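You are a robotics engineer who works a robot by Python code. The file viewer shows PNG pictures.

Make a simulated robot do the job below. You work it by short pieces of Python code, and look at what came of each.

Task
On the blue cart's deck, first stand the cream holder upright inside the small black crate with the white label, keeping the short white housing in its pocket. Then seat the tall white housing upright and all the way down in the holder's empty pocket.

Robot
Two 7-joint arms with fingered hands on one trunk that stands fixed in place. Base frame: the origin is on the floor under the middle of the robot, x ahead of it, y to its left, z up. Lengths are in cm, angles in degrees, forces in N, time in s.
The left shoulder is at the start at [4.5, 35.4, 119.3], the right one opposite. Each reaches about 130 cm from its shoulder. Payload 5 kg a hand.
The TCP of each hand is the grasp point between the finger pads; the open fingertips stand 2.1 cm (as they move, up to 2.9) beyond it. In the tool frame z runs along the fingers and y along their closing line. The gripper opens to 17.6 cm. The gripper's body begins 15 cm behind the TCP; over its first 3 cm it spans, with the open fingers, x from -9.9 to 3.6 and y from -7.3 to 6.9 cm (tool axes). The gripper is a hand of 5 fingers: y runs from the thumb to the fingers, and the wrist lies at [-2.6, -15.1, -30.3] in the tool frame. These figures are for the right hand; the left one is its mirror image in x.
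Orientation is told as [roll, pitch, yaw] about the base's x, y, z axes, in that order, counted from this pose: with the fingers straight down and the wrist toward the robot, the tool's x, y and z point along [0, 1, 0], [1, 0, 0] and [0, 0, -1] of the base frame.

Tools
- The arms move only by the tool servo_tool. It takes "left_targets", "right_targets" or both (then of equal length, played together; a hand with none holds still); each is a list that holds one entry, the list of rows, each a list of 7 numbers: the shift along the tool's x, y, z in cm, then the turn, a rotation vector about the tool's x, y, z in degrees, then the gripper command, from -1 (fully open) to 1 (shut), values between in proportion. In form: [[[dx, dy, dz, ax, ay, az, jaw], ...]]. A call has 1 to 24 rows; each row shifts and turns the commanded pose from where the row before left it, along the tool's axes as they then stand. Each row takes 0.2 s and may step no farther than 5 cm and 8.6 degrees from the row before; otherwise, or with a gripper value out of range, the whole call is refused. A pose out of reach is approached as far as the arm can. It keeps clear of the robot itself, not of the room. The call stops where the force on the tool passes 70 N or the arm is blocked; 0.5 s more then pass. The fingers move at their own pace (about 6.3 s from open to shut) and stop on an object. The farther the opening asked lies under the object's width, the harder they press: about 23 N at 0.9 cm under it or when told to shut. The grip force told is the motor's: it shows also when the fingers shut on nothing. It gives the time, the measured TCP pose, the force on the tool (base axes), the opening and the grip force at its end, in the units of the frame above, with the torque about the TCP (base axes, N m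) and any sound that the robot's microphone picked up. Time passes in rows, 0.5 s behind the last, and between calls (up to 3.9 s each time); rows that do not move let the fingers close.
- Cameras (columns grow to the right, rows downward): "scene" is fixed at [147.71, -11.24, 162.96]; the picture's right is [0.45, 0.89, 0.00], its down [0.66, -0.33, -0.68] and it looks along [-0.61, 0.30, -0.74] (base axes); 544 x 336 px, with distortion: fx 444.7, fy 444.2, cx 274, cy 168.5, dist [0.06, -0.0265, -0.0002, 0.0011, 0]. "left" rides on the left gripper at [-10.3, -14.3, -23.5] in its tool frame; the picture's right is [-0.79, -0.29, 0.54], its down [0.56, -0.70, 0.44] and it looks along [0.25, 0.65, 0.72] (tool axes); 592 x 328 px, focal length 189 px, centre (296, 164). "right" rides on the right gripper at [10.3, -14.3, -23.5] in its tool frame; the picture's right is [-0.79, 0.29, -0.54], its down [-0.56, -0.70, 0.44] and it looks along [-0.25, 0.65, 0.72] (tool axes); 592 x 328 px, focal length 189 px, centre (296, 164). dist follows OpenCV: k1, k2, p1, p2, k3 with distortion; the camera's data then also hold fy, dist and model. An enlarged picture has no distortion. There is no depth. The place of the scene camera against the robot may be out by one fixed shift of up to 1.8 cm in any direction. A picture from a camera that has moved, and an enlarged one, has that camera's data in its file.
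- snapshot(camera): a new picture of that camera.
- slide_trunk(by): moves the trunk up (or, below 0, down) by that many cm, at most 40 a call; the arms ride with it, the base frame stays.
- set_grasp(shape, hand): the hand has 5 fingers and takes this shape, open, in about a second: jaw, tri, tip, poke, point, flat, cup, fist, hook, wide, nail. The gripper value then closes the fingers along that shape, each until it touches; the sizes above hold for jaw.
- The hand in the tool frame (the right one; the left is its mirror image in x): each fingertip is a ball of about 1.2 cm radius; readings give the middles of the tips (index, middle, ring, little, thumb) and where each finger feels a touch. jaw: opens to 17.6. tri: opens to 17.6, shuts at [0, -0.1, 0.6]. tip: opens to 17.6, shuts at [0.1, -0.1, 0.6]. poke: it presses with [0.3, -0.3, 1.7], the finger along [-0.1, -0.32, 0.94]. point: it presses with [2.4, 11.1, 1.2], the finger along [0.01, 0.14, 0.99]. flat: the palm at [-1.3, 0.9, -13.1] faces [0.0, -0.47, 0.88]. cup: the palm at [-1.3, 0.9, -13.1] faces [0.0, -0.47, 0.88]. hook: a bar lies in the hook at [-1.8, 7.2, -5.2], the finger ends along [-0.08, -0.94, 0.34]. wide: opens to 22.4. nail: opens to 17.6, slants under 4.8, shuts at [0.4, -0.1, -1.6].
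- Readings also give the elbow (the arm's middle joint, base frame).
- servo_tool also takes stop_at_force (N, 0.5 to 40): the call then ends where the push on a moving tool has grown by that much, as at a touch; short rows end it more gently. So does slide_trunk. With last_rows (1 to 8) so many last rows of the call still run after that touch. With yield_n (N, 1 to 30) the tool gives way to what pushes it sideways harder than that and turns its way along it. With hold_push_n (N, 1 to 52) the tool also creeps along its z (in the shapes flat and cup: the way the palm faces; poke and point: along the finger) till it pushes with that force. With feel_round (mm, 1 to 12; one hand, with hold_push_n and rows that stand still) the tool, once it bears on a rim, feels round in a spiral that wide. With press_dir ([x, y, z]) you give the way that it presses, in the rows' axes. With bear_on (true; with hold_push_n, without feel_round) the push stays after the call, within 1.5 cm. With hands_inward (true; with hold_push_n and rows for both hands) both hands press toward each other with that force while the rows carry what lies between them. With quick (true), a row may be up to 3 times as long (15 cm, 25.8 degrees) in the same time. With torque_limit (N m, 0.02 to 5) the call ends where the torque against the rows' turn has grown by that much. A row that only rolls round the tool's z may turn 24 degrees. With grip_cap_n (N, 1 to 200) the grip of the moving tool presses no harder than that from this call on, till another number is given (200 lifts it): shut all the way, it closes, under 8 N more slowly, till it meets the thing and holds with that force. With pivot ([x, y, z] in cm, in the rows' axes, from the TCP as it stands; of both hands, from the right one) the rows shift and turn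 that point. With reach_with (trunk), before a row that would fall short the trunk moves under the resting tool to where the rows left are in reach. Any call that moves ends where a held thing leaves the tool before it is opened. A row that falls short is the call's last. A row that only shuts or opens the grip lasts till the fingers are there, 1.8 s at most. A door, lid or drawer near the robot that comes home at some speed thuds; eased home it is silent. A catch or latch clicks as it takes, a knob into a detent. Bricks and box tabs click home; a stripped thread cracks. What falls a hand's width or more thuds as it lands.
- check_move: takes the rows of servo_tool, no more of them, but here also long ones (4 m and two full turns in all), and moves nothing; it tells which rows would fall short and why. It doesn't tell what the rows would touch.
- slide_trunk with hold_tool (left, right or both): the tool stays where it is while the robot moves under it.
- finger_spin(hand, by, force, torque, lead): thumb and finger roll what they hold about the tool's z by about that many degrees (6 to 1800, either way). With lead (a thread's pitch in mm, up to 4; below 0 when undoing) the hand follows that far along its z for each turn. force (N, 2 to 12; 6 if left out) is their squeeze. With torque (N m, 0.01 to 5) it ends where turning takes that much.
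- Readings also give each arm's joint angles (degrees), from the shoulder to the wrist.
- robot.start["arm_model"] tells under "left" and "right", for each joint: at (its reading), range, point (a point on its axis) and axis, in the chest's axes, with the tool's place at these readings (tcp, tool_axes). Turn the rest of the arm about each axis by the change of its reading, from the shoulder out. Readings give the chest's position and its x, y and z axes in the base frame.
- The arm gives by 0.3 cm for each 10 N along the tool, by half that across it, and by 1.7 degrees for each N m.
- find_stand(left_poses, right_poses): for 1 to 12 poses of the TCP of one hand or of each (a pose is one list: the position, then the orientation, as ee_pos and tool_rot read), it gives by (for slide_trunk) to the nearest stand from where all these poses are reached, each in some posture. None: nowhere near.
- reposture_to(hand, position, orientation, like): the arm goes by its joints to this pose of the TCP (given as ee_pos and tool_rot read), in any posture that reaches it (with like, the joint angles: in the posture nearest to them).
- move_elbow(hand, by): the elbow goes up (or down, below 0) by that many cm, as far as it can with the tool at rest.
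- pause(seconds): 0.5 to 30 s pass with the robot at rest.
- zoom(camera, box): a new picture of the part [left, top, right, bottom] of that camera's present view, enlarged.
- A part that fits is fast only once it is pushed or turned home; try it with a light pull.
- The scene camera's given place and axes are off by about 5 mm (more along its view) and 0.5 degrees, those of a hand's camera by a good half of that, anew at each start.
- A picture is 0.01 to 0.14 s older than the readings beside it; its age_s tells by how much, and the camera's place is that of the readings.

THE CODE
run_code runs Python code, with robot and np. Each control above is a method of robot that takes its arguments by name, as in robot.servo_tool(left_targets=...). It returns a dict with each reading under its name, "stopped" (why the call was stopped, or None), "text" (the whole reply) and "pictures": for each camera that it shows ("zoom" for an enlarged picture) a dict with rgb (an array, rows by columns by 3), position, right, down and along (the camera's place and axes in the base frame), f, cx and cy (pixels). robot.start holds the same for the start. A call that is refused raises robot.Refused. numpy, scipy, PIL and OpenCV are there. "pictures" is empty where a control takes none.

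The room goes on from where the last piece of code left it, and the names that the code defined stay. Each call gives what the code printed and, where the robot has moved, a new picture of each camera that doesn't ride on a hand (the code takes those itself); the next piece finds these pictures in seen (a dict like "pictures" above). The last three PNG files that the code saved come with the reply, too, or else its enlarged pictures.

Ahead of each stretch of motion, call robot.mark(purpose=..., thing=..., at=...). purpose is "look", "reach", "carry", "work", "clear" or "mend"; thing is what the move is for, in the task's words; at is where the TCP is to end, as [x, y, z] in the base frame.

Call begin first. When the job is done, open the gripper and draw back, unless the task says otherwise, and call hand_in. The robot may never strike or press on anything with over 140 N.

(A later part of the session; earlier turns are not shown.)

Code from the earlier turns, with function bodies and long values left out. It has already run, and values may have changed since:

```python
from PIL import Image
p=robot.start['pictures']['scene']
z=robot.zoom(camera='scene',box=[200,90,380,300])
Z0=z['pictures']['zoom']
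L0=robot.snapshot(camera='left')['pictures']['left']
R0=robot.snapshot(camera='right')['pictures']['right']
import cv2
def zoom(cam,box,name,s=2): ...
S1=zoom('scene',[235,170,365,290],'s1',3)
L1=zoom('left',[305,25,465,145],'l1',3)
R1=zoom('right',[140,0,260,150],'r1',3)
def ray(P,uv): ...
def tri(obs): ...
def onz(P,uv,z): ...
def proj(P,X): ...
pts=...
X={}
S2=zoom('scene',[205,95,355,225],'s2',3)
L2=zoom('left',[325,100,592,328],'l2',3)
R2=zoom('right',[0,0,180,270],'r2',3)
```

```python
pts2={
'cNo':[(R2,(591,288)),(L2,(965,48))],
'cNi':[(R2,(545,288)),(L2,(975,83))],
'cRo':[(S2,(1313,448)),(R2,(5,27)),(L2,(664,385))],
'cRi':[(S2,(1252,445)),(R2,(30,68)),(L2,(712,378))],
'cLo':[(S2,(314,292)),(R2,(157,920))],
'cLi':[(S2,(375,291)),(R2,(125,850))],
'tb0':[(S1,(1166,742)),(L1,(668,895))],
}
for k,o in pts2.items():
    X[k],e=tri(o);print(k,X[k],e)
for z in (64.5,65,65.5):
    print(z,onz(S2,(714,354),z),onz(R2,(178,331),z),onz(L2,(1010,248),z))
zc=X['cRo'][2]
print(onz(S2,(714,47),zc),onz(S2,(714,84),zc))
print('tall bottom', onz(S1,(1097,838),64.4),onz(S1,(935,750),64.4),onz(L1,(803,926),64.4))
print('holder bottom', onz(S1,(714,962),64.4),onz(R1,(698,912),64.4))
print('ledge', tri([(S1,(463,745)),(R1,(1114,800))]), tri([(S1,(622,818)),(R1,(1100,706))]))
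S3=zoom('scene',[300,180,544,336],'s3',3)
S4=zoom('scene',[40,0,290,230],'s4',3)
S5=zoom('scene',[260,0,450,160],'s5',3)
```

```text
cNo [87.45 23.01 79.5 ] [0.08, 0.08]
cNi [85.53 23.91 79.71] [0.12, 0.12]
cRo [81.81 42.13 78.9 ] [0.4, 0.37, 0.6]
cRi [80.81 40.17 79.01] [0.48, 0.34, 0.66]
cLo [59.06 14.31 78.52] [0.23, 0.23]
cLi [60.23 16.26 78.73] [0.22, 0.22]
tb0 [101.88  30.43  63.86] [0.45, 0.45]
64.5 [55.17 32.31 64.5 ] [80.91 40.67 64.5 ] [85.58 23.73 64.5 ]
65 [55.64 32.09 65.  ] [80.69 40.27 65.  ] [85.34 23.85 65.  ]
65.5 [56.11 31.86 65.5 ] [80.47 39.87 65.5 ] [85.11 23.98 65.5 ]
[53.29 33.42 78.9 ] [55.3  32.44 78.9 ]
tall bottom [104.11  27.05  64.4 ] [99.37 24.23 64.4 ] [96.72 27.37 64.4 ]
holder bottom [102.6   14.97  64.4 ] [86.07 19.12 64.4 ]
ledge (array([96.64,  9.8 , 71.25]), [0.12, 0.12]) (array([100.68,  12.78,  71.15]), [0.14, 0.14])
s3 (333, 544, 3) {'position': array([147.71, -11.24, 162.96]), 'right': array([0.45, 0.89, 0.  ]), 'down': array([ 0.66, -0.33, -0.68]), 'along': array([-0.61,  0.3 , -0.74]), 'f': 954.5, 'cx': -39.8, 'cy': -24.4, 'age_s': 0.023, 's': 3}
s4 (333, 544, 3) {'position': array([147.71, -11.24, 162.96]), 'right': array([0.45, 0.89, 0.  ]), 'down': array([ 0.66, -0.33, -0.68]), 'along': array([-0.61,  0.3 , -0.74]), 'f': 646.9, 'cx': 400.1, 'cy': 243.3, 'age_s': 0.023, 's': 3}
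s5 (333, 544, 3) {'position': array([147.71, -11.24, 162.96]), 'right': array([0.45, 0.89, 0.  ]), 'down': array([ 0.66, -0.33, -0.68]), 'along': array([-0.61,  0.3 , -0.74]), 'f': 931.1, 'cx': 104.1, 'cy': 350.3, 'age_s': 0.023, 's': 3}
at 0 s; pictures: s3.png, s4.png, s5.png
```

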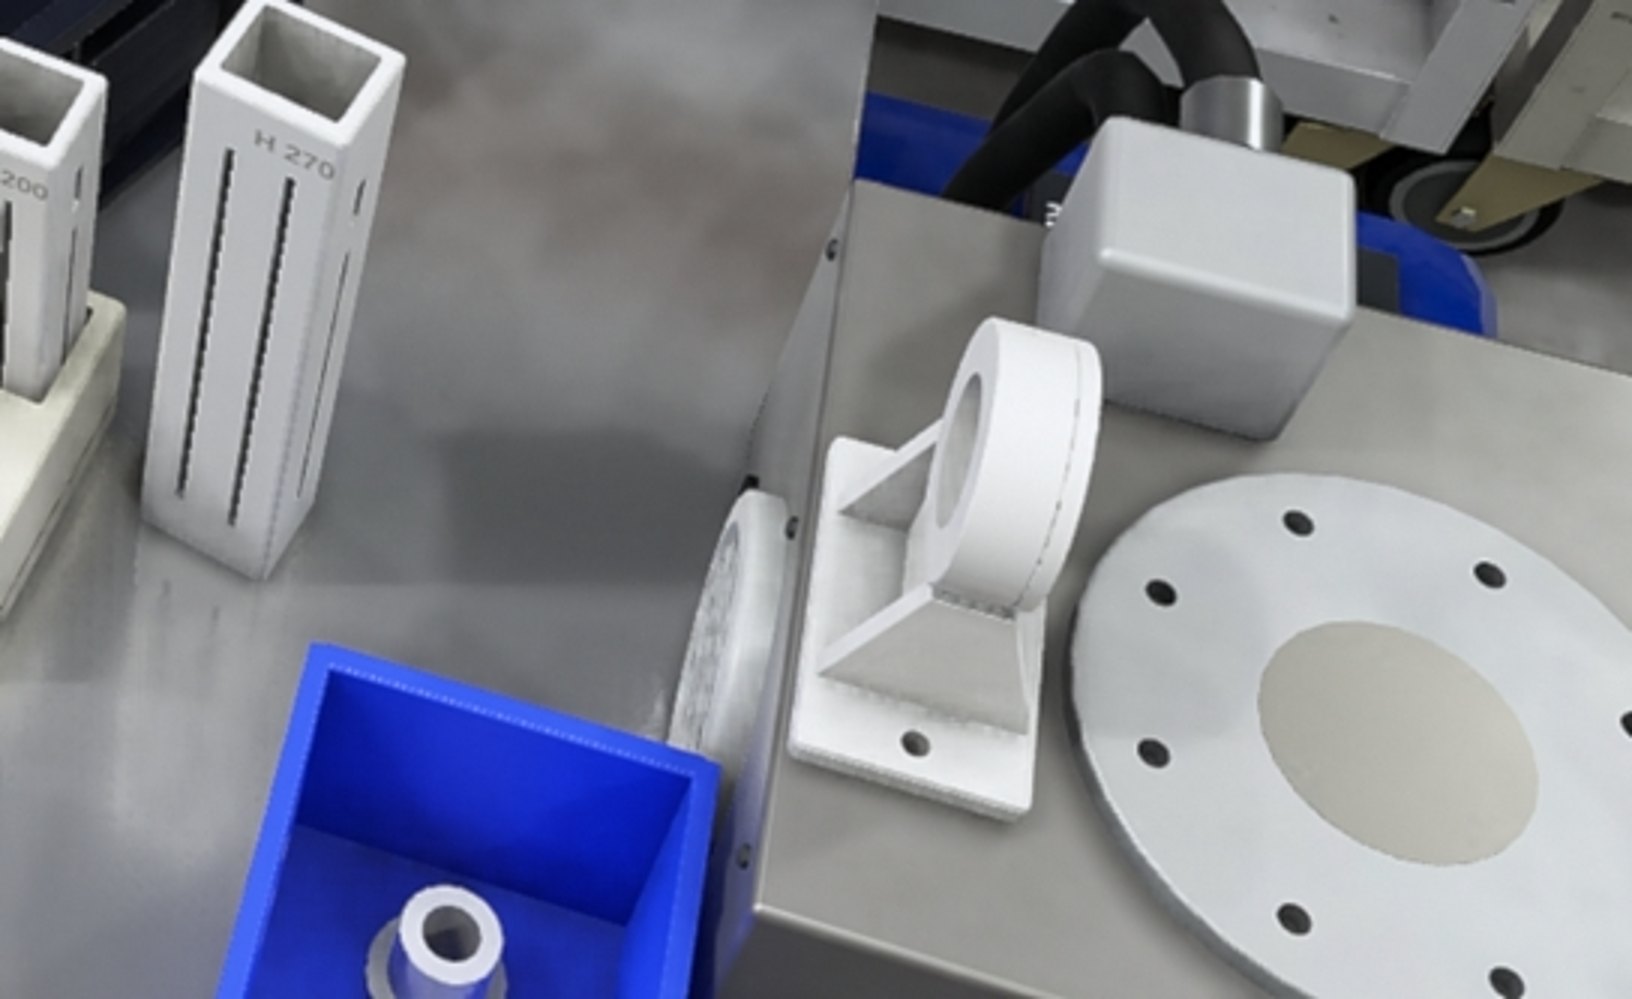

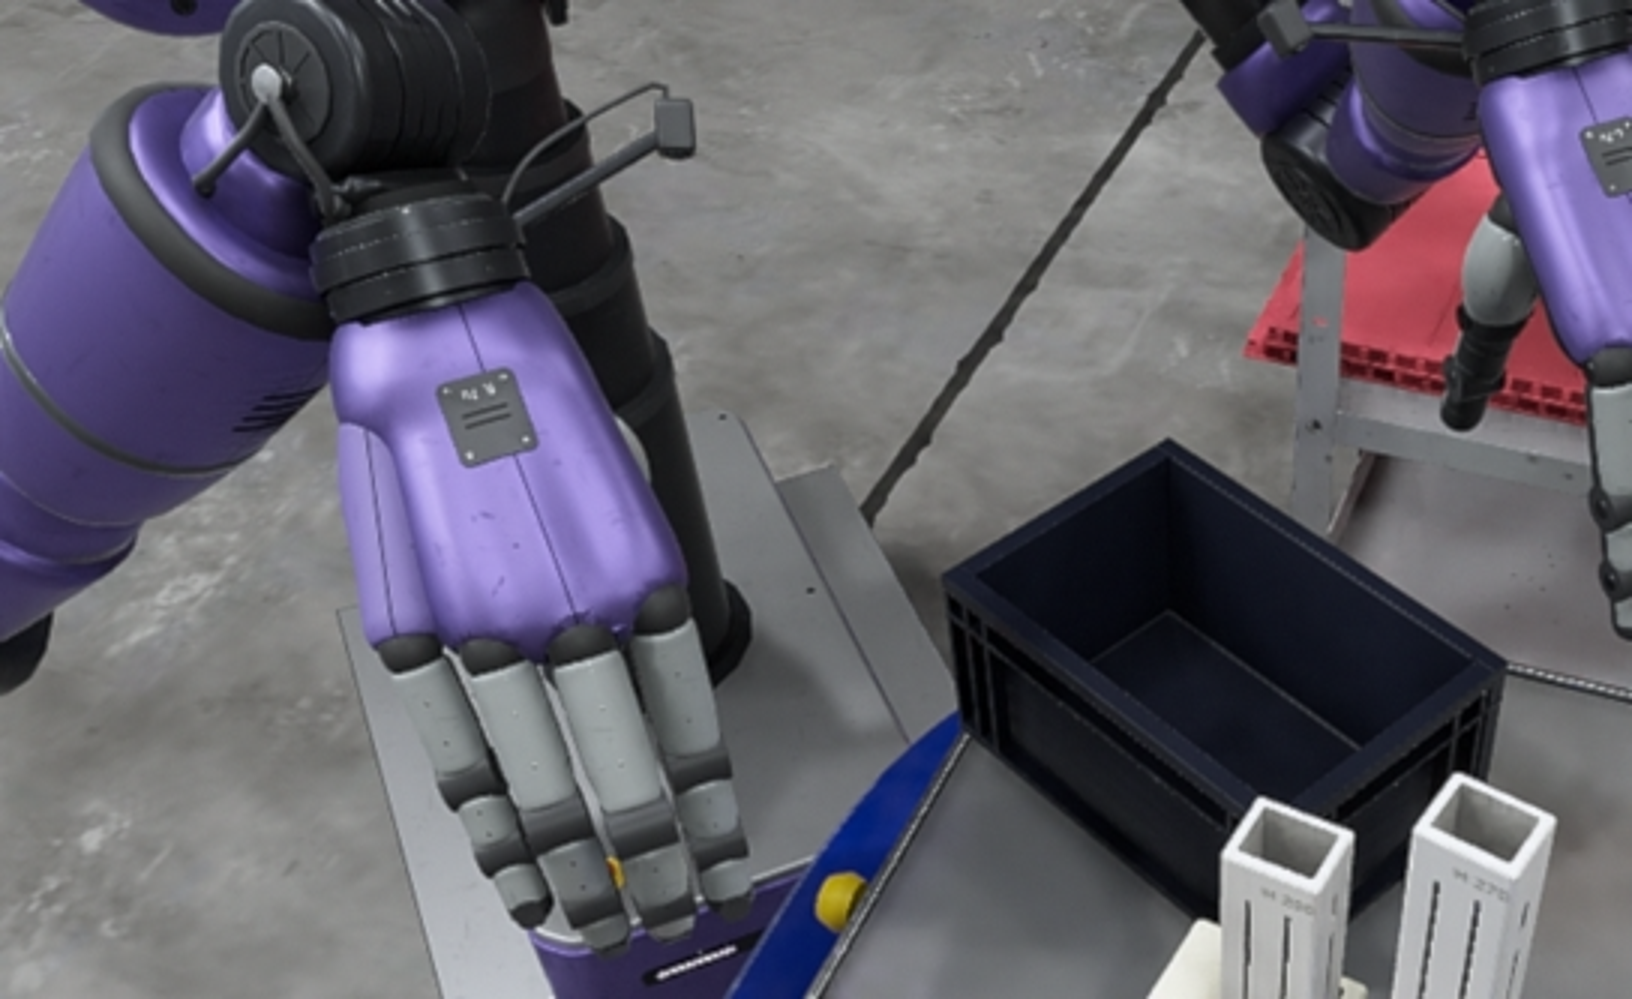

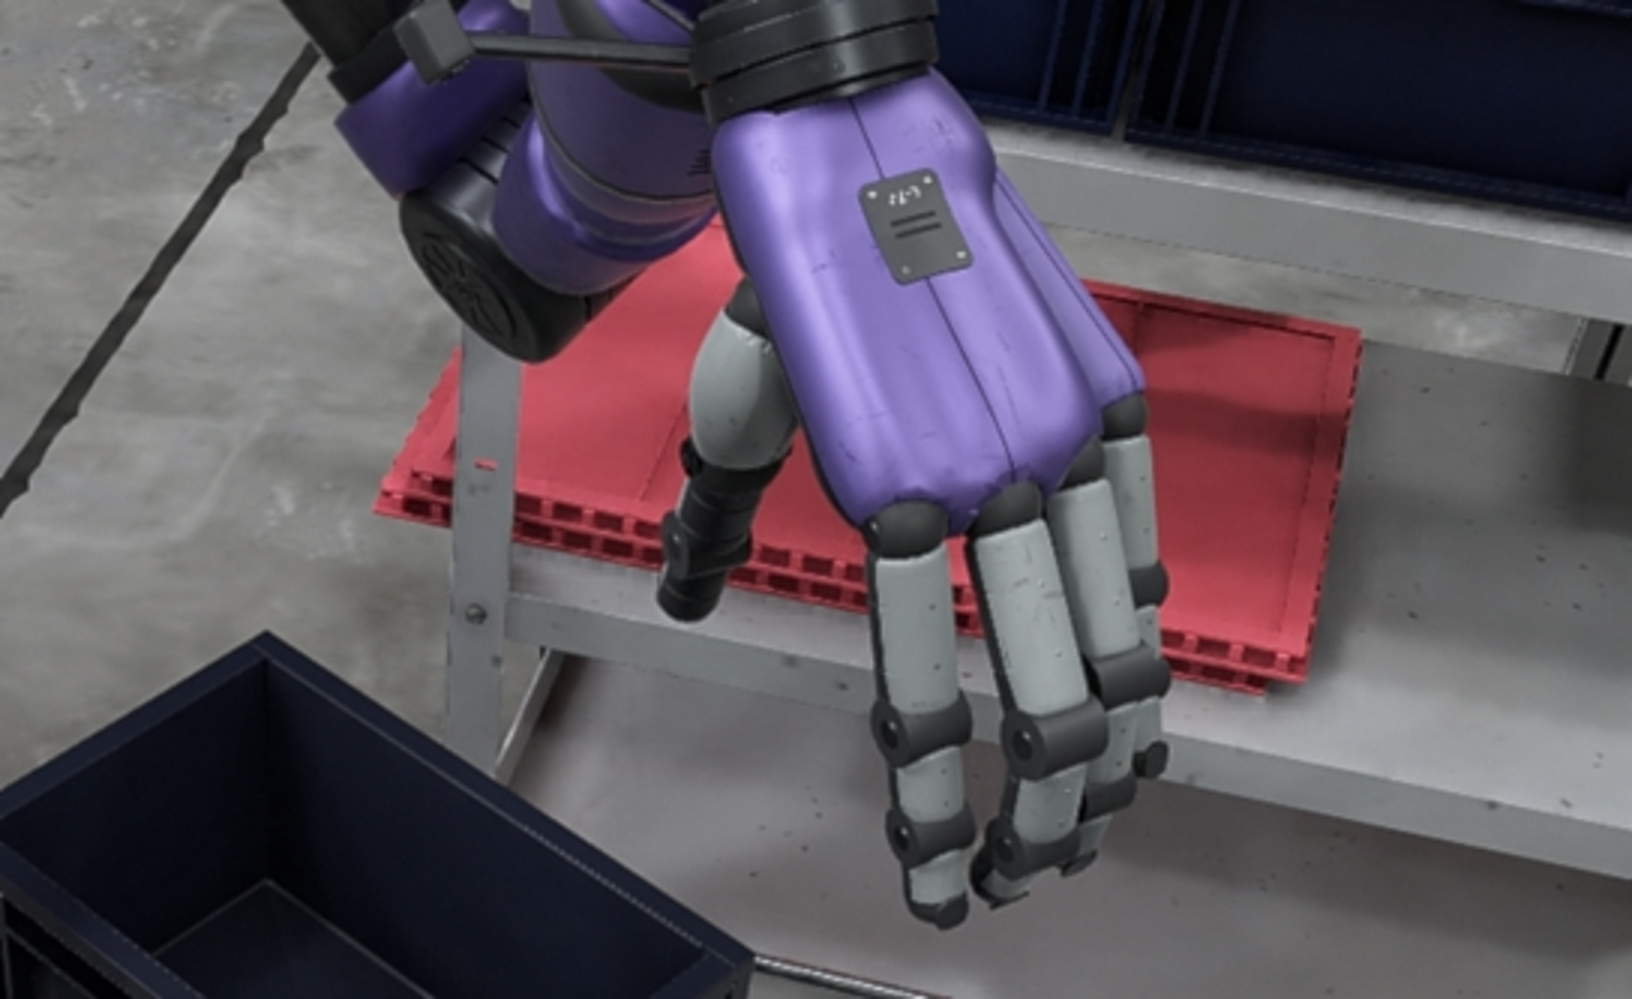

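```python
S6=zoom('scene',[320,45,430,155],'s6',3)
S7=zoom('scene',[75,125,185,225],'s7',3)
R3=zoom('right',[235,95,425,305],'r3',3)
from scipy.spatial.transform import Rotation as Rot
R00=np.array([[0,1,0],[1,0,0],[0,0,-1.]]).T
def Rm(rpy): return Rot.from_euler('xyz',rpy,degrees=True).as_matrix()@R00
def rpy(R): return Rot.from_matrix(R@R00.T).as_euler('xyz',degrees=True)
st=robot.start
for h,P in (('left',S6),('right',S7),('right',R3)):
    R=Rm(st[h+'_tool_rot']);p=np.array(st[h+'_ee_pos'])
    T=np.array(st[h+'_fingertips'])@R.T+p
    print(h,proj(P,T))
```

```text
s6 (333, 544, 3) {'position': array([147.71, -11.24, 162.96]), 'right': array([0.45, 0.89, 0.  ]), 'down': array([ 0.66, -0.33, -0.68]), 'along': array([-0.61,  0.3 , -0.74]), 'f': 1350.6, 'cx': -32.5, 'cy': 373.5, 'age_s': 0.023, 's': 3}
s7 (333, 544, 3) {'position': array([147.71, -11.24, 162.96]), 'right': array([0.45, 0.89, 0.  ]), 'down': array([ 0.66, -0.33, -0.68]), 'along': array([-0.61,  0.3 , -0.74]), 'f': 1481.9, 'cx': 748.3, 'cy': 144.7, 'age_s': 0.023, 's': 3}
r3 (328, 592, 3) {'position': array([ 60.35,   3.12, 111.58]), 'right': array([ 0.29, -0.79,  0.54]), 'down': array([-0.7 , -0.56, -0.44]), 'along': array([ 0.65, -0.25, -0.72]), 'f': 294.8, 'cx': 242.9, 'cy': 107.8, 'age_s': 0.039, 's': 3}
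left [[ 760.68  884.61]
 [ 854.59  851.11]
 [ 948.84  805.91]
 [1046.14  674.93]
 [ 410.33  447.84]]
right [[1147.23  792.8 ]
 [1013.24  849.38]
 [ 871.25  882.06]
 [ 697.34  826.6 ]
 [ 850.78  216.65]]
right [[758.72 291.82]
 [813.87 334.12]
 [878.32 365.1 ]
 [983.93 374.55]
 [588.63 853.1 ]]
at 0 s; pictures: s6.png, s7.png, r3.png
```

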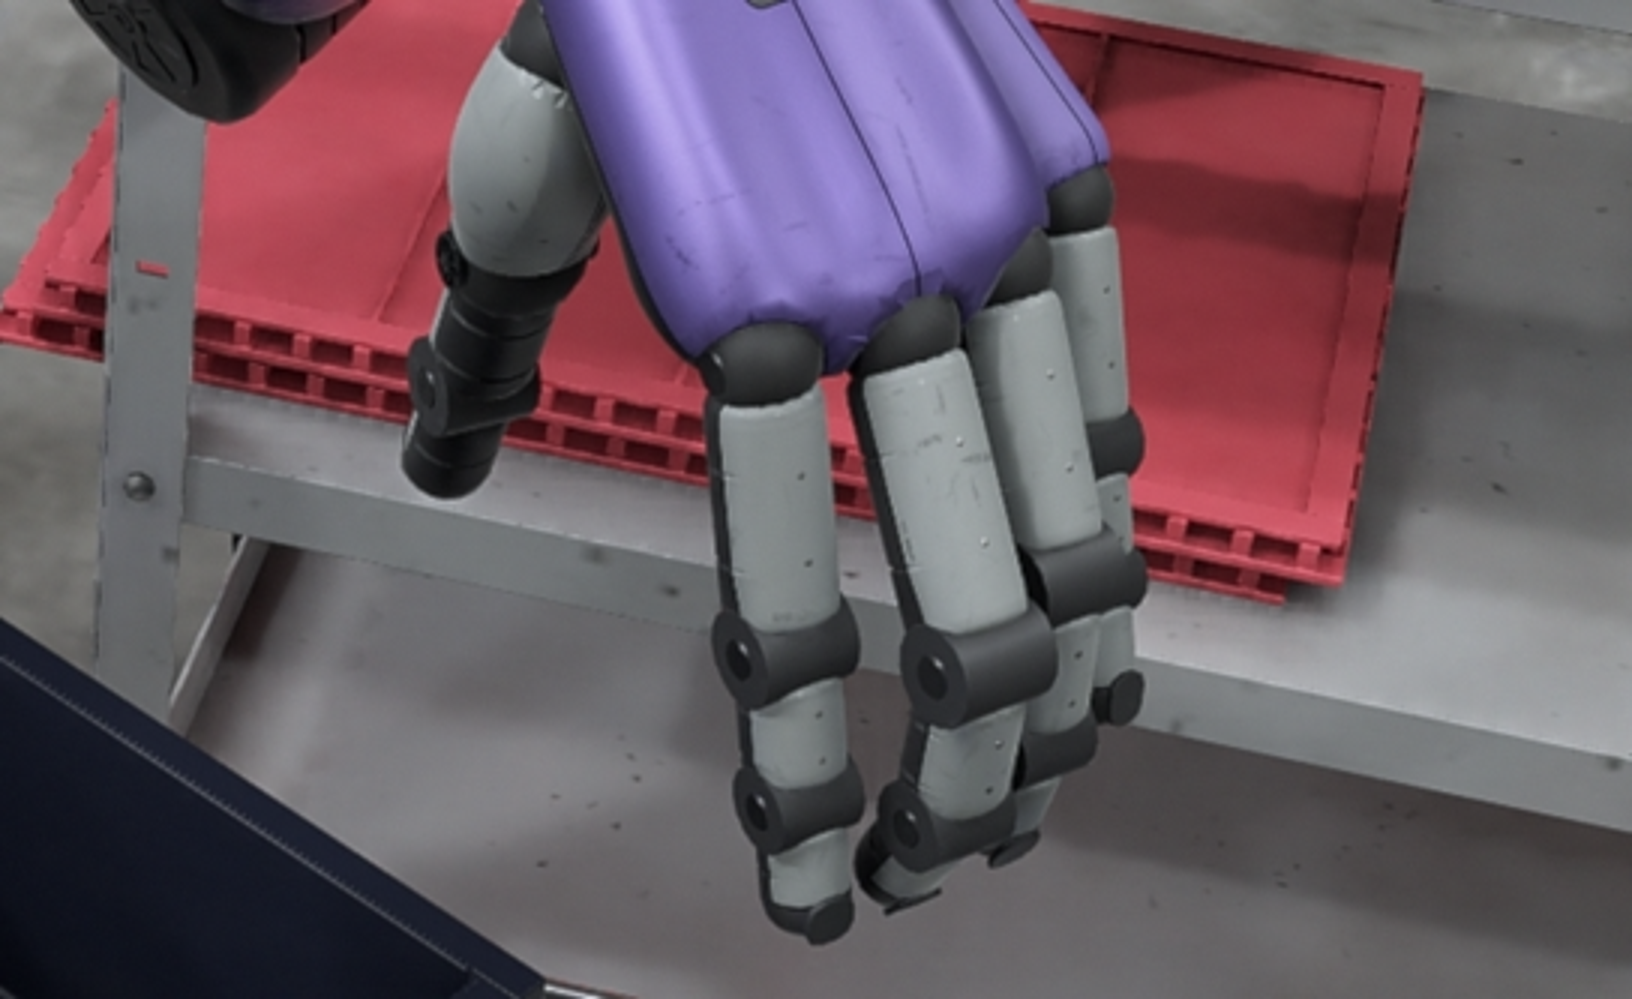

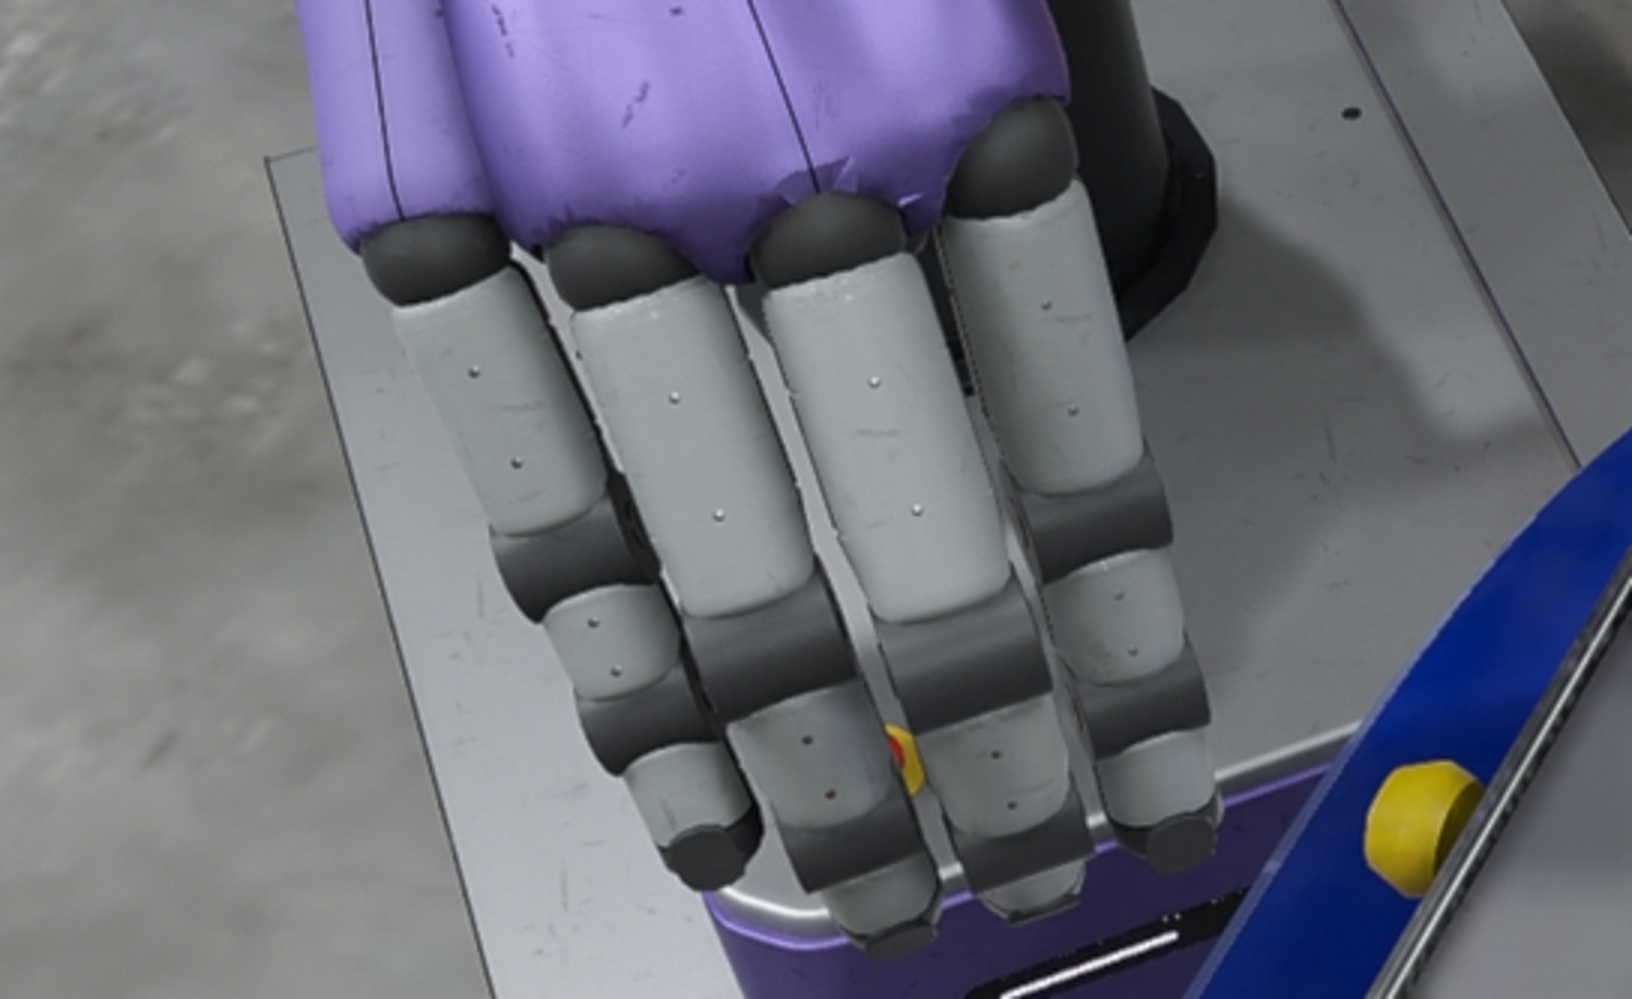

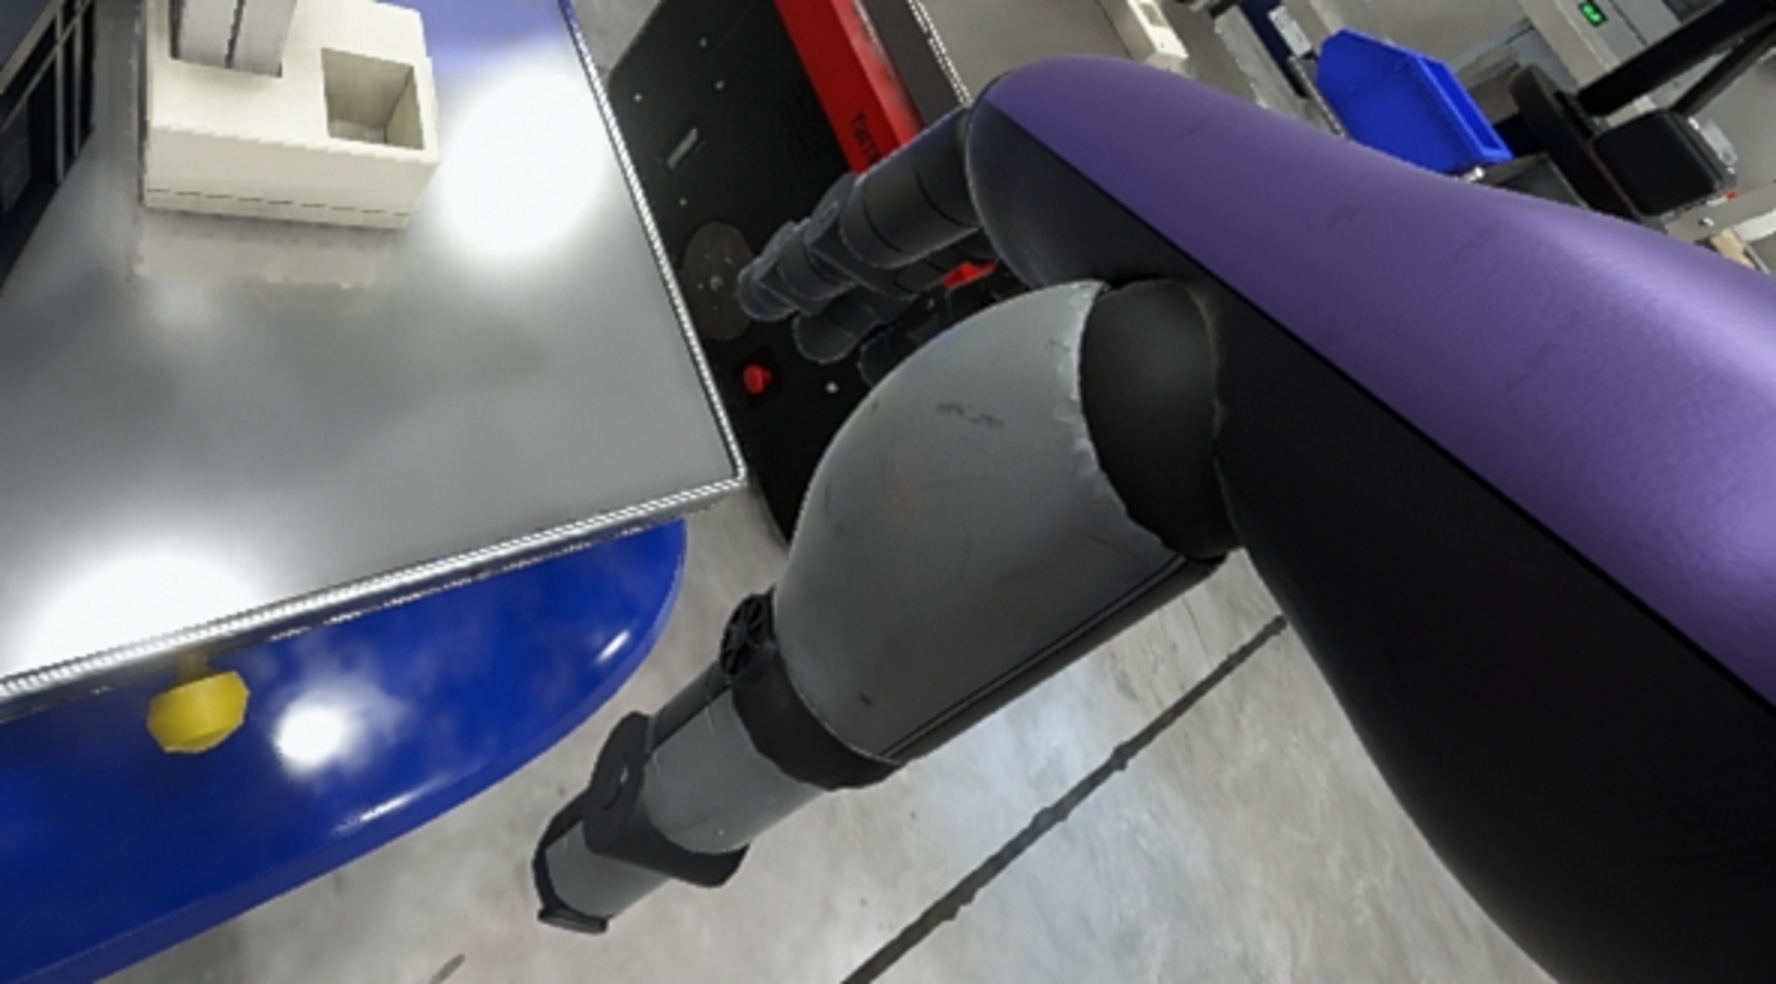

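```python
from scipy.optimize import least_squares
for P in (S1,S2,S3,S4,S5,S6,S7): P['cam']='scene'
for P in (L1,L2): P['cam']='left'
for P in (R1,R2,R3): P['cam']='right'
CAL={c:np.zeros(6) for c in ('scene','left','right')}
def cor(P,cal=None):
    c=(cal or CAL)[P['cam']]
    M=np.stack([P['right'],P['down'],P['along']],1)
    M2=M@Rot.from_rotvec(np.radians(c[3:])).as_matrix()
    Q=dict(P);Q['position']=P['position']+M@c[:3];Q['right'],Q['down'],Q['along']=M2.T
    return Q
def tips(r,h):
    return np.array(r[h+'_fingertips'])@Rm(r[h+'_tool_rot']).T+np.array(r[h+'_ee_pos'])
TL,TR=tips(st,'left'),tips(st,'right')
known=[(S6,(805,893),TL[0]),(S6,(447,455),TL[4]),(S7,(1162,805),TR[0]),(S7,(710,835),TR[3]),(R3,(765,293),TR[0]),(R3,(822,334),TR[1]),(R3,(585,865),TR[4]),(L2,(475,253),TL[0]),(L2,(420,283),TL[1]),(L2,(643,775),TL[4])]
allp={k:v for k,v in {**pts,**pts2}.items() if k not in('A','B','C','D','Db','tb0')}
keys=list(allp)
def unpack(x): return {c:x[6*i:6*i+6] for i,c in enumerate(('scene','left','right'))}, x[18:].reshape(-1,3)
groups=[['pA','pB','pC','pD','qd','qb'],['sa','sb','sc','sd'],['ta','tb','tc','td'],['cNo','cNi','cRo','cRi','cLo','cLi']]
def res(x):
    cal,Xs=unpack(x);r=[]
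    for k,Xk in zip(keys,Xs):
        for P,uv in allp[k]: r+=list((proj(cor(P,cal),Xk)-uv)/3)
    for P,uv,Xk in known: r+=list((proj(cor(P,cal),Xk)-uv)/6)
    for g in groups:
        zz=np.array([Xs[keys.index(k),2] for k in g]);r+=list((zz-zz.mean())/0.08)
    r+=list(cal['scene'][:3]/1.2)+list(cal['scene'][3:]/0.5)
    for c in('left','right'): r+=list(cal[c][:3]/0.3)+list(cal[c][3:]/0.3)
    return np.array(r)
x0=np.concatenate([np.zeros(18)]+[X[k] for k in keys])
sol=least_squares(res,x0,loss='soft_l1');CAL,Xs=unpack(sol.x)
print(CAL,np.sqrt(np.mean(sol.fun**2)))
for P,uv,Xk in known: print(P['cam'],proj(cor(P),Xk)-uv)
for k,o in {**pts,**pts2}.items():
    X[k],e=tri([(cor(P),uv) for P,uv in o]);print(k,X[k],e)
def intool(P,r,h):
    Q=cor(P);R=Rm(r[h+'_tool_rot']);p=np.array(r[h+'_ee_pos']);m=np.array([-1,1,1]) if h=='left' else np.ones(3)
    Q['position']=R.T@(Q['position']-p)*m
    for k in('right','down','along'):Q[k]=R.T@Q[k]*m
    return Q
a,b,c=intool(S6,st,'left'),intool(S7,st,'right'),intool(R3,st,'right')
J={'iM':[(a,(762,365)),(b,(1010,160))],'iP':[(a,(787,650)),(b,(1092,510))],'iD':[(a,(800,803)),(b,(1137,690))],
'mM':[(a,(905,338)),(b,(828,250))],'mP':[(a,(978,665)),(b,(963,650))],'mD':[(a,(947,820)),(b,(1015,820))],
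'rM':[(a,(1005,270)),(b,(625,275))],'rP':[(a,(1075,578)),(b,(770,640))],'rD':[(a,(1035,740)),(b,(848,822))],
'lM':[(a,(1072,200)),(b,(435,255))],'lP':[(a,(1090,445)),(b,(572,545))],
'thM':[(a,(515,255)),(c,(810,680))],'thI':[(a,(475,385)),(c,(662,800))],'thB':[(a,(560,30)),(c,(1160,410))]}
for k,o in J.items(): print(k,*tri(o))
```

```text
{'scene': array([-0.31,  0.14,  1.34,  0.23, -0.26, -0.29]), 'left': array([-0.11, -0.03,  0.02,  0.38,  0.01,  0.09]), 'right': array([-0.16, -0.13,  0.45, -0.16,  0.04, -0.04])} 0.40974190727540327
scene [-2.02  3.49]
scene [ 0.95 -0.85]
scene [ 3.21 -2.1 ]
scene [-0.67 -0.36]
right [-2.48 -0.7 ]
right [-3.79  1.09]
right [6.41 0.83]
left [2.37 0.65]
left [ 3.89 10.66]
left [-7.74 -6.43]
A [85.52 18.86 72.13] [0.02, 0.02]
B [93.98 25.14 72.27] [0.03, 0.09, 0.08]
C [102.09  14.42  72.34] [0.04, 0.04]
D [93.5   8.23 72.17] [0.02, 0.07, 0.07]
pA [90.57 13.06 72.33] [0.04, 0.03, 0.06]
pB [95.21 16.46 72.42] [0.01, 0.01]
pC [98.09 12.7  72.41] [0.03, 0.04, 0.03]
pD [93.45  9.22 72.35] [0.02, 0.01, 0.02]
sa [90.23 20.3  86.21] [0.03, 0.02, 0.04]
sb [93.62 22.8  86.16] [0.02, 0.04, 0.03]
sc [95.52 20.26 86.2 ] [0.05, 0.04, 0.01]
sd [92.12 17.74 86.25] [0.03, 0.03, 0.04]
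ta [97.23 27.16 91.84] [0.0, 0.0]
tb [100.74  29.36  91.83] [0.02, 0.02]
tc [102.43  26.56  91.76] [0.03, 0.03]
td [98.91 24.45 91.83] [0.03, 0.03]
Db [93.59  8.22 64.97] [0.05, 0.05]
qd [92.02 16.63 72.35] [0.03, 0.02, 0.04]
qb [93.76 23.83 72.35] [0.02, 0.0, 0.02]
cNo [87.67 22.86 79.37] [0.06, 0.06]
cNi [85.77 23.76 79.55] [0.01, 0.01]
cRo [81.56 41.44 79.4 ] [0.06, 0.06, 0.01]
cRi [80.59 39.52 79.48] [0.05, 0.06, 0.07]
cLo [59.42 13.68 79.45] [0.01, 0.01]
cLi [60.54 15.57 79.65] [0.02, 0.02]
tb0 [101.35  30.01  64.81] [0.06, 0.06]
iM [  2.04   5.42 -13.96] [0.0, 0.0]
iP [ 1.51  7.81 -6.41] [0.0, 0.0]
iD [ 1.28  9.19 -2.21] [0.07, 0.07]
mM [ -1.75   6.14 -13.9 ] [0.08, 0.08]
mP [-1.85 11.1  -7.22] [0.04, 0.04]
mD [-1.93 11.29 -2.04] [0.07, 0.07]
rM [ -5.38   5.28 -14.15] [0.15, 0.15]
rP [-5.15 10.32 -8.33] [0.1, 0.1]
rD [-4.98 10.67 -3.06] [0.02, 0.02]
lM [ -8.47   3.76 -14.51] [0.02, 0.02]
lP [-8.01  6.93 -9.14] [0.05, 0.05]
thM [ 0.76 -7.15 -8.72] [0.12, 0.12]
thI [ 0.25 -8.88 -3.02] [0.06, 0.06]
thB [  1.77  -5.08 -17.21] [0.13, 0.13]
at 0 s; pictures: none, as the robot has not moved
```

```python
def ang(v): return np.degrees(np.arctan2(v[1],v[0]))
print('holder u',ang(X['B']-X['A']),ang(X['C']-X['D']),ang(X['A']-X['D'])-90,ang(X['B']-X['C'])-90,ang(X['pB']-X['pA']),ang(X['pC']-X['pD']),ang(X['sb']-X['sa']))
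print('tall u',ang(X['tb']-X['ta']),ang(X['tc']-X['td']),ang(X['ta']-X['td'])-90,ang(X['tb']-X['tc'])-90)
print('crate',ang(X['cNo']-X['cLo']),ang(X['cNi']-X['cLi']),ang(X['cRo']-X['cNo'])-90,np.linalg.norm(X['cNi']-X['cLi']),np.linalg.norm(X['cRi']-X['cNi']),np.linalg.norm(X['cNo']-X['cLo']),np.linalg.norm(X['cRo']-X['cNo']),(X['cRi']+X['cLi'])/2)
def Rz(a): return Rot.from_euler('z',a,degrees=True).as_matrix()
Hc=np.mean([X[k] for k in 'ABCD'],0);Ha=36.6
print(Hc)
for k in X: print(k,Rz(Ha).T@(X[k]-Hc))
print('floor',tri([(cor(S2),(714,354)),(dict(position=onz(cor(S2),(714,84),79.5),along=np.array([0,0,-1.]),right=np.zeros(3),down=np.zeros(3),f=1,cx=0,cy=0),(0,0))]))
for P,uv,k in((R2,(178,331),'cRi'),(L2,(1010,248),'cNi')):
    print('floor',tri([(cor(P),uv),(dict(position=X[k],along=np.array([0,0,-1.]),right=np.zeros(3),down=np.zeros(3),f=1,cx=0,cy=0),(0,0))]))
for name,kw in {
 'R holder':dict(right_poses=[[95,15,71.3,0,0,36.6],[95,15,88,0,0,36.6],[71,26,88,0,0,18],[71,26,72,0,0,18]]),
 'R holder tilt':dict(right_poses=[[95,15,71.3,6,0,36.6],[95,15,88,6,0,36.6],[71,26,88,6,0,18],[71,26,72,6,0,18]]),
 'R tall':dict(right_poses=[[99.8,26.9,88,0,0,31.5],[99.8,26.9,105,0,0,31.5],[70,24,110,0,0,18],[70,24,90,0,0,18]]),
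 'L tall':dict(left_poses=[[99.8,26.9,88,0,0,31.5],[99.8,26.9,105,0,0,31.5],[70,24,106,0,0,18],[70,24,90,0,0,18]]),
 'L tall b':dict(left_poses=[[99.8,26.9,88,0,0,-58.5],[99.8,26.9,105,0,0,-58.5],[70,24,106,0,0,-72],[70,24,90,0,0,-72]]),
 'L holder7':dict(left_poses=[[91,15,71,0,8,-50],[91,15,88,0,8,-50],[71,25,88,0,8,21],[71,25,72,0,8,21]]),
 }.items():
    print(name,robot.find_stand(**kw)['text'])
```

```text
holder u 36.618041274723836 35.74493347879713 36.88391061024586 37.075932333438715 36.19341020854897 36.81856727118096 36.35689339944669
tall u 32.03722745775438 31.01497269848508 31.755797685808105 31.12235687396239
crate 17.98668009826632 17.981866247644955 18.193460375868014 26.529735735591377 16.592549735652142 29.707332243406857 19.557943256154605 [70.57 27.55 79.56]
[93.77 16.66 72.23]
A [-5.31  6.68 -0.1 ]
B [5.22 6.68 0.05]
C [ 5.34 -6.76  0.11]
D [-5.25 -6.6  -0.06]
pA [-4.72 -0.98  0.11]
pB [ 1.03 -1.02  0.19]
pC [ 1.1  -5.76  0.18]
pD [-4.7  -5.78  0.12]
sa [-0.67  5.03 13.98]
sb [ 3.54  5.01 13.93]
sc [ 3.55  1.84 13.97]
sd [-0.68  1.85 14.03]
ta [ 9.03  6.36 19.61]
tb [13.16  6.04 19.6 ]
tc [12.85  2.79 19.53]
td [ 8.76  3.19 19.6 ]
Db [-5.18 -6.67 -7.26]
qd [-1.43  1.01  0.12]
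qb [4.27 5.76 0.13]
cNo [-1.21  8.61  7.14]
cNi [-2.19 10.47  7.32]
cRo [ 4.97 27.17  7.17]
cRi [ 3.05 26.21  7.25]
cLo [-29.36  18.09   7.22]
cLi [-27.33  18.94   7.42]
tb0 [14.04  6.19 -7.42]
floor (array([55.25, 31.31, 65.43]), [0.08, 0.08])
floor (array([80.59, 39.52, 65.46]), [0.0, 0.0])
floor (array([85.75, 23.73, 64.84]), [0.04, 0.04])
R holder by: -20.0
R holder tilt by: -30.0
R tall by: None
L tall by: 0.0
L tall b by: 0.0
L holder7 by: -20.0
at 0 s; pictures: scene
```

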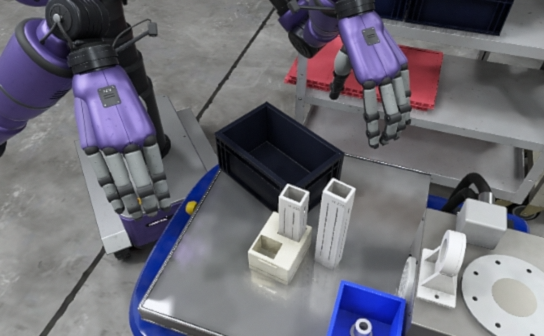

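```python
for h,p in [('right',[95,15,71.3,0,0,36.6]),('right',[94.5,15.7,71.3,7,0,36.6]),('right',[94.5,15.7,88,7,0,36.6]),('right',[71,26,88,7,0,18]),('right',[71,26,72,7,0,18]),('right',[71,26,98,7,0,18]),
            ('left',[91,15,71,0,8,-50]),('left',[91,15,88,0,8,-50]),('left',[71,25,88,0,8,21]),('left',[71,25,72,0,8,21]),('left',[94.5,15.7,71.3,-7,0,-143.4])]:
    print(h,p,robot.find_stand(**{h+'_poses':[p]})['text'])
def rows_between(p0,R0,wps):
    rows=[];p=np.array(p0,float);R=R0
    for q,Rq,j in wps:
        rows.append([*map(float,R.T@(np.array(q)-p)),*map(float,np.degrees(Rot.from_matrix(R.T@Rq).as_rotvec())),float(j)]);p=np.array(q,float);R=Rq
    return rows
wp=[([90,6,90],Rm([7,0,36.6]),0),([94.5,15.7,71.3],Rm([7,0,36.6]),0),([94.5,15.7,88],Rm([7,0,36.6]),0),([71,26,88],Rm([7,0,18]),0),([71,26,72],Rm([7,0,18]),0)]
print(robot.check_move(right_targets=[rows_between(st['right_ee_pos'],Rm(st['right_tool_rot']),wp)]))
wp=[([91,15,95],Rm([0,8,-50]),0),([91,15,71],Rm([0,8,-50]),0),([91,15,88],Rm([0,8,-50]),0),([71,25,88],Rm([0,8,21]),0),([71,25,72],Rm([0,8,21]),0)]
print(robot.check_move(left_targets=[rows_between(st['left_ee_pos'],Rm(st['left_tool_rot']),wp)]))
print(Rm([7,0,0]))
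```

```text
right [95, 15, 71.3, 0, 0, 36.6] by: -30.0
right [94.5, 15.7, 71.3, 7, 0, 36.6] by: -30.0
right [94.5, 15.7, 88, 7, 0, 36.6] by: -10.0
right [71, 26, 88, 7, 0, 18] by: 0.0
right [71, 26, 72, 7, 0, 18] by: 0.0
right [71, 26, 98, 7, 0, 18] by: 0.0
left [91, 15, 71, 0, 8, -50] by: -30.0
left [91, 15, 88, 0, 8, -50] by: -10.0
left [71, 25, 88, 0, 8, 21] by: 0.0
left [71, 25, 72, 0, 8, 21] by: 0.0
left [94.5, 15.7, 71.3, -7, 0, -143.4] by: None
{'stopped': None, 'text': 'every row is in reach\nright fingertips at the last pose, as now bent (base frame): [[80.0, 30.2, 71.6], [80.9, 27.4, 71.2], [82.0, 24.6, 71.5], [82.6, 21.6, 74.4], [61.3, 22.9, 71.7]]', 'every row is in reach': '', 'right fingertips at the last pose, as now bent (base frame)': [[80.0, 30.2, 71.6], [80.9, 27.4, 71.2], [82.0, 24.6, 71.5], [82.6, 21.6, 74.4], [61.3, 22.9, 71.7]], 'pictures': {}}
{'stopped': None, 'text': 'every row is in reach\nleft fingertips at the last pose, as now bent (base frame): [[80.5, 27.5, 70.2], [79.4, 30.3, 70.1], [78.5, 33.1, 70.7], [77.7, 35.7, 73.9], [61.5, 21.4, 73.1]]', 'every row is in reach': '', 'left fingertips at the last pose, as now bent (base frame)': [[80.5, 27.5, 70.2], [79.4, 30.3, 70.1], [78.5, 33.1, 70.7], [77.7, 35.7, 73.9], [61.5, 21.4, 73.1]], 'pictures': {}}
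[[ 0.    1.    0.  ]
 [ 0.99  0.    0.12]
 [ 0.12  0.   -0.99]]
at 0 s; pictures: scene
```

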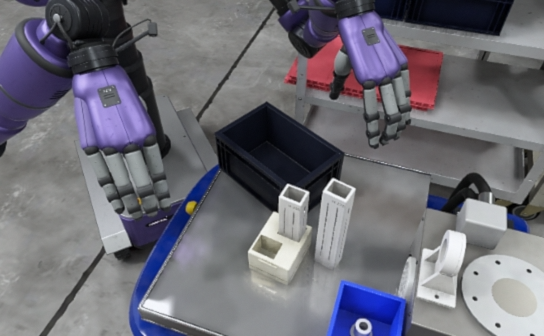

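```python
robot.mark(purpose='reach',thing='cream holder',at=[94.4,15.8,71.3])
r=robot.set_grasp(shape='tri',hand='right')
print(r['text'])
S8=zoom('scene',[60,90,200,225],'s8',3);S8['cam']='scene'
R4=zoom('right',[235,95,425,305],'r4',2);R4['cam']='right'
```

```text
time_s: 0.9
left_ee_pos: [77.64, 45.71, 87.39]
left_tool_rot: [0.2, 0.1, 0.0]
left_wrist_force: [0.3, 0.4, 0.0]
left_wrist_torque: [0.0, -0.02, 0.01]
left_grip_width: 17.54
left_gripper_force: 0.1
left_shape: jaw
left_fingertips: [[-1.16, 10.0, 0.65], [1.93, 10.0, 0.73], [4.75, 10.22, 0.05], [7.47, 9.83, -3.3], [0.0, -10.06, 0.37]]
left_joint angles: [38.7, 27.3, -3.6, 114.9, 27.9, -106.0, 14.7]
left_elbow: [31.85, 58.04, 83.89]
right_ee_pos: [74.63, -7.22, 88.03]
right_tool_rot: [0.0, 0.0, -0.1]
right_wrist_force: [-1.0, 1.2, 0.8]
right_wrist_torque: [-0.09, -0.05, -0.01]
right_grip_width: 17.41
right_gripper_force: 0.1
right_shape: tri
right_fingertips: [[1.47, 9.86, 0.65], [-1.57, 10.08, 0.69], [-4.43, -1.2, -9.27], [-6.4, -1.77, -9.74], [-0.07, -10.13, 0.38]]
right_joint angles: [54.3, 9.6, -42.3, 112.9, 15.7, -114.0, 47.7]
right_elbow: [43.4, -41.04, 88.91]
trunk travel left (down, up): [-35.3, 44.8]
chest position: [4.13, 0.05, 119.4]
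chest axes: [[0.9937, 0.0004, -0.1117], [-0.0004, 1.0, -0.0001], [0.1117, 0.0001, 0.9937]]
s8 (333, 544, 3) {'position': array([147.71, -11.24, 162.96]), 'right': array([0.45, 0.89, 0.  ]), 'down': array([ 0.66, -0.33, -0.68]), 'along': array([-0.61,  0.3 , -0.74]), 'f': 1098.3, 'cx': 624.5, 'cy': 193.4, 'age_s': 0.021, 's': 3}
r4 (328, 592, 3) {'position': array([ 60.37,   3.3 , 111.52]), 'right': array([ 0.29, -0.79,  0.54]), 'down': array([-0.7 , -0.56, -0.44]), 'along': array([ 0.65, -0.25, -0.72]), 'f': 294.8, 'cx': 242.9, 'cy': 107.8, 'age_s': 0.036, 's': 2}
at 1 s; pictures: scene, s8.png, r4.png
```

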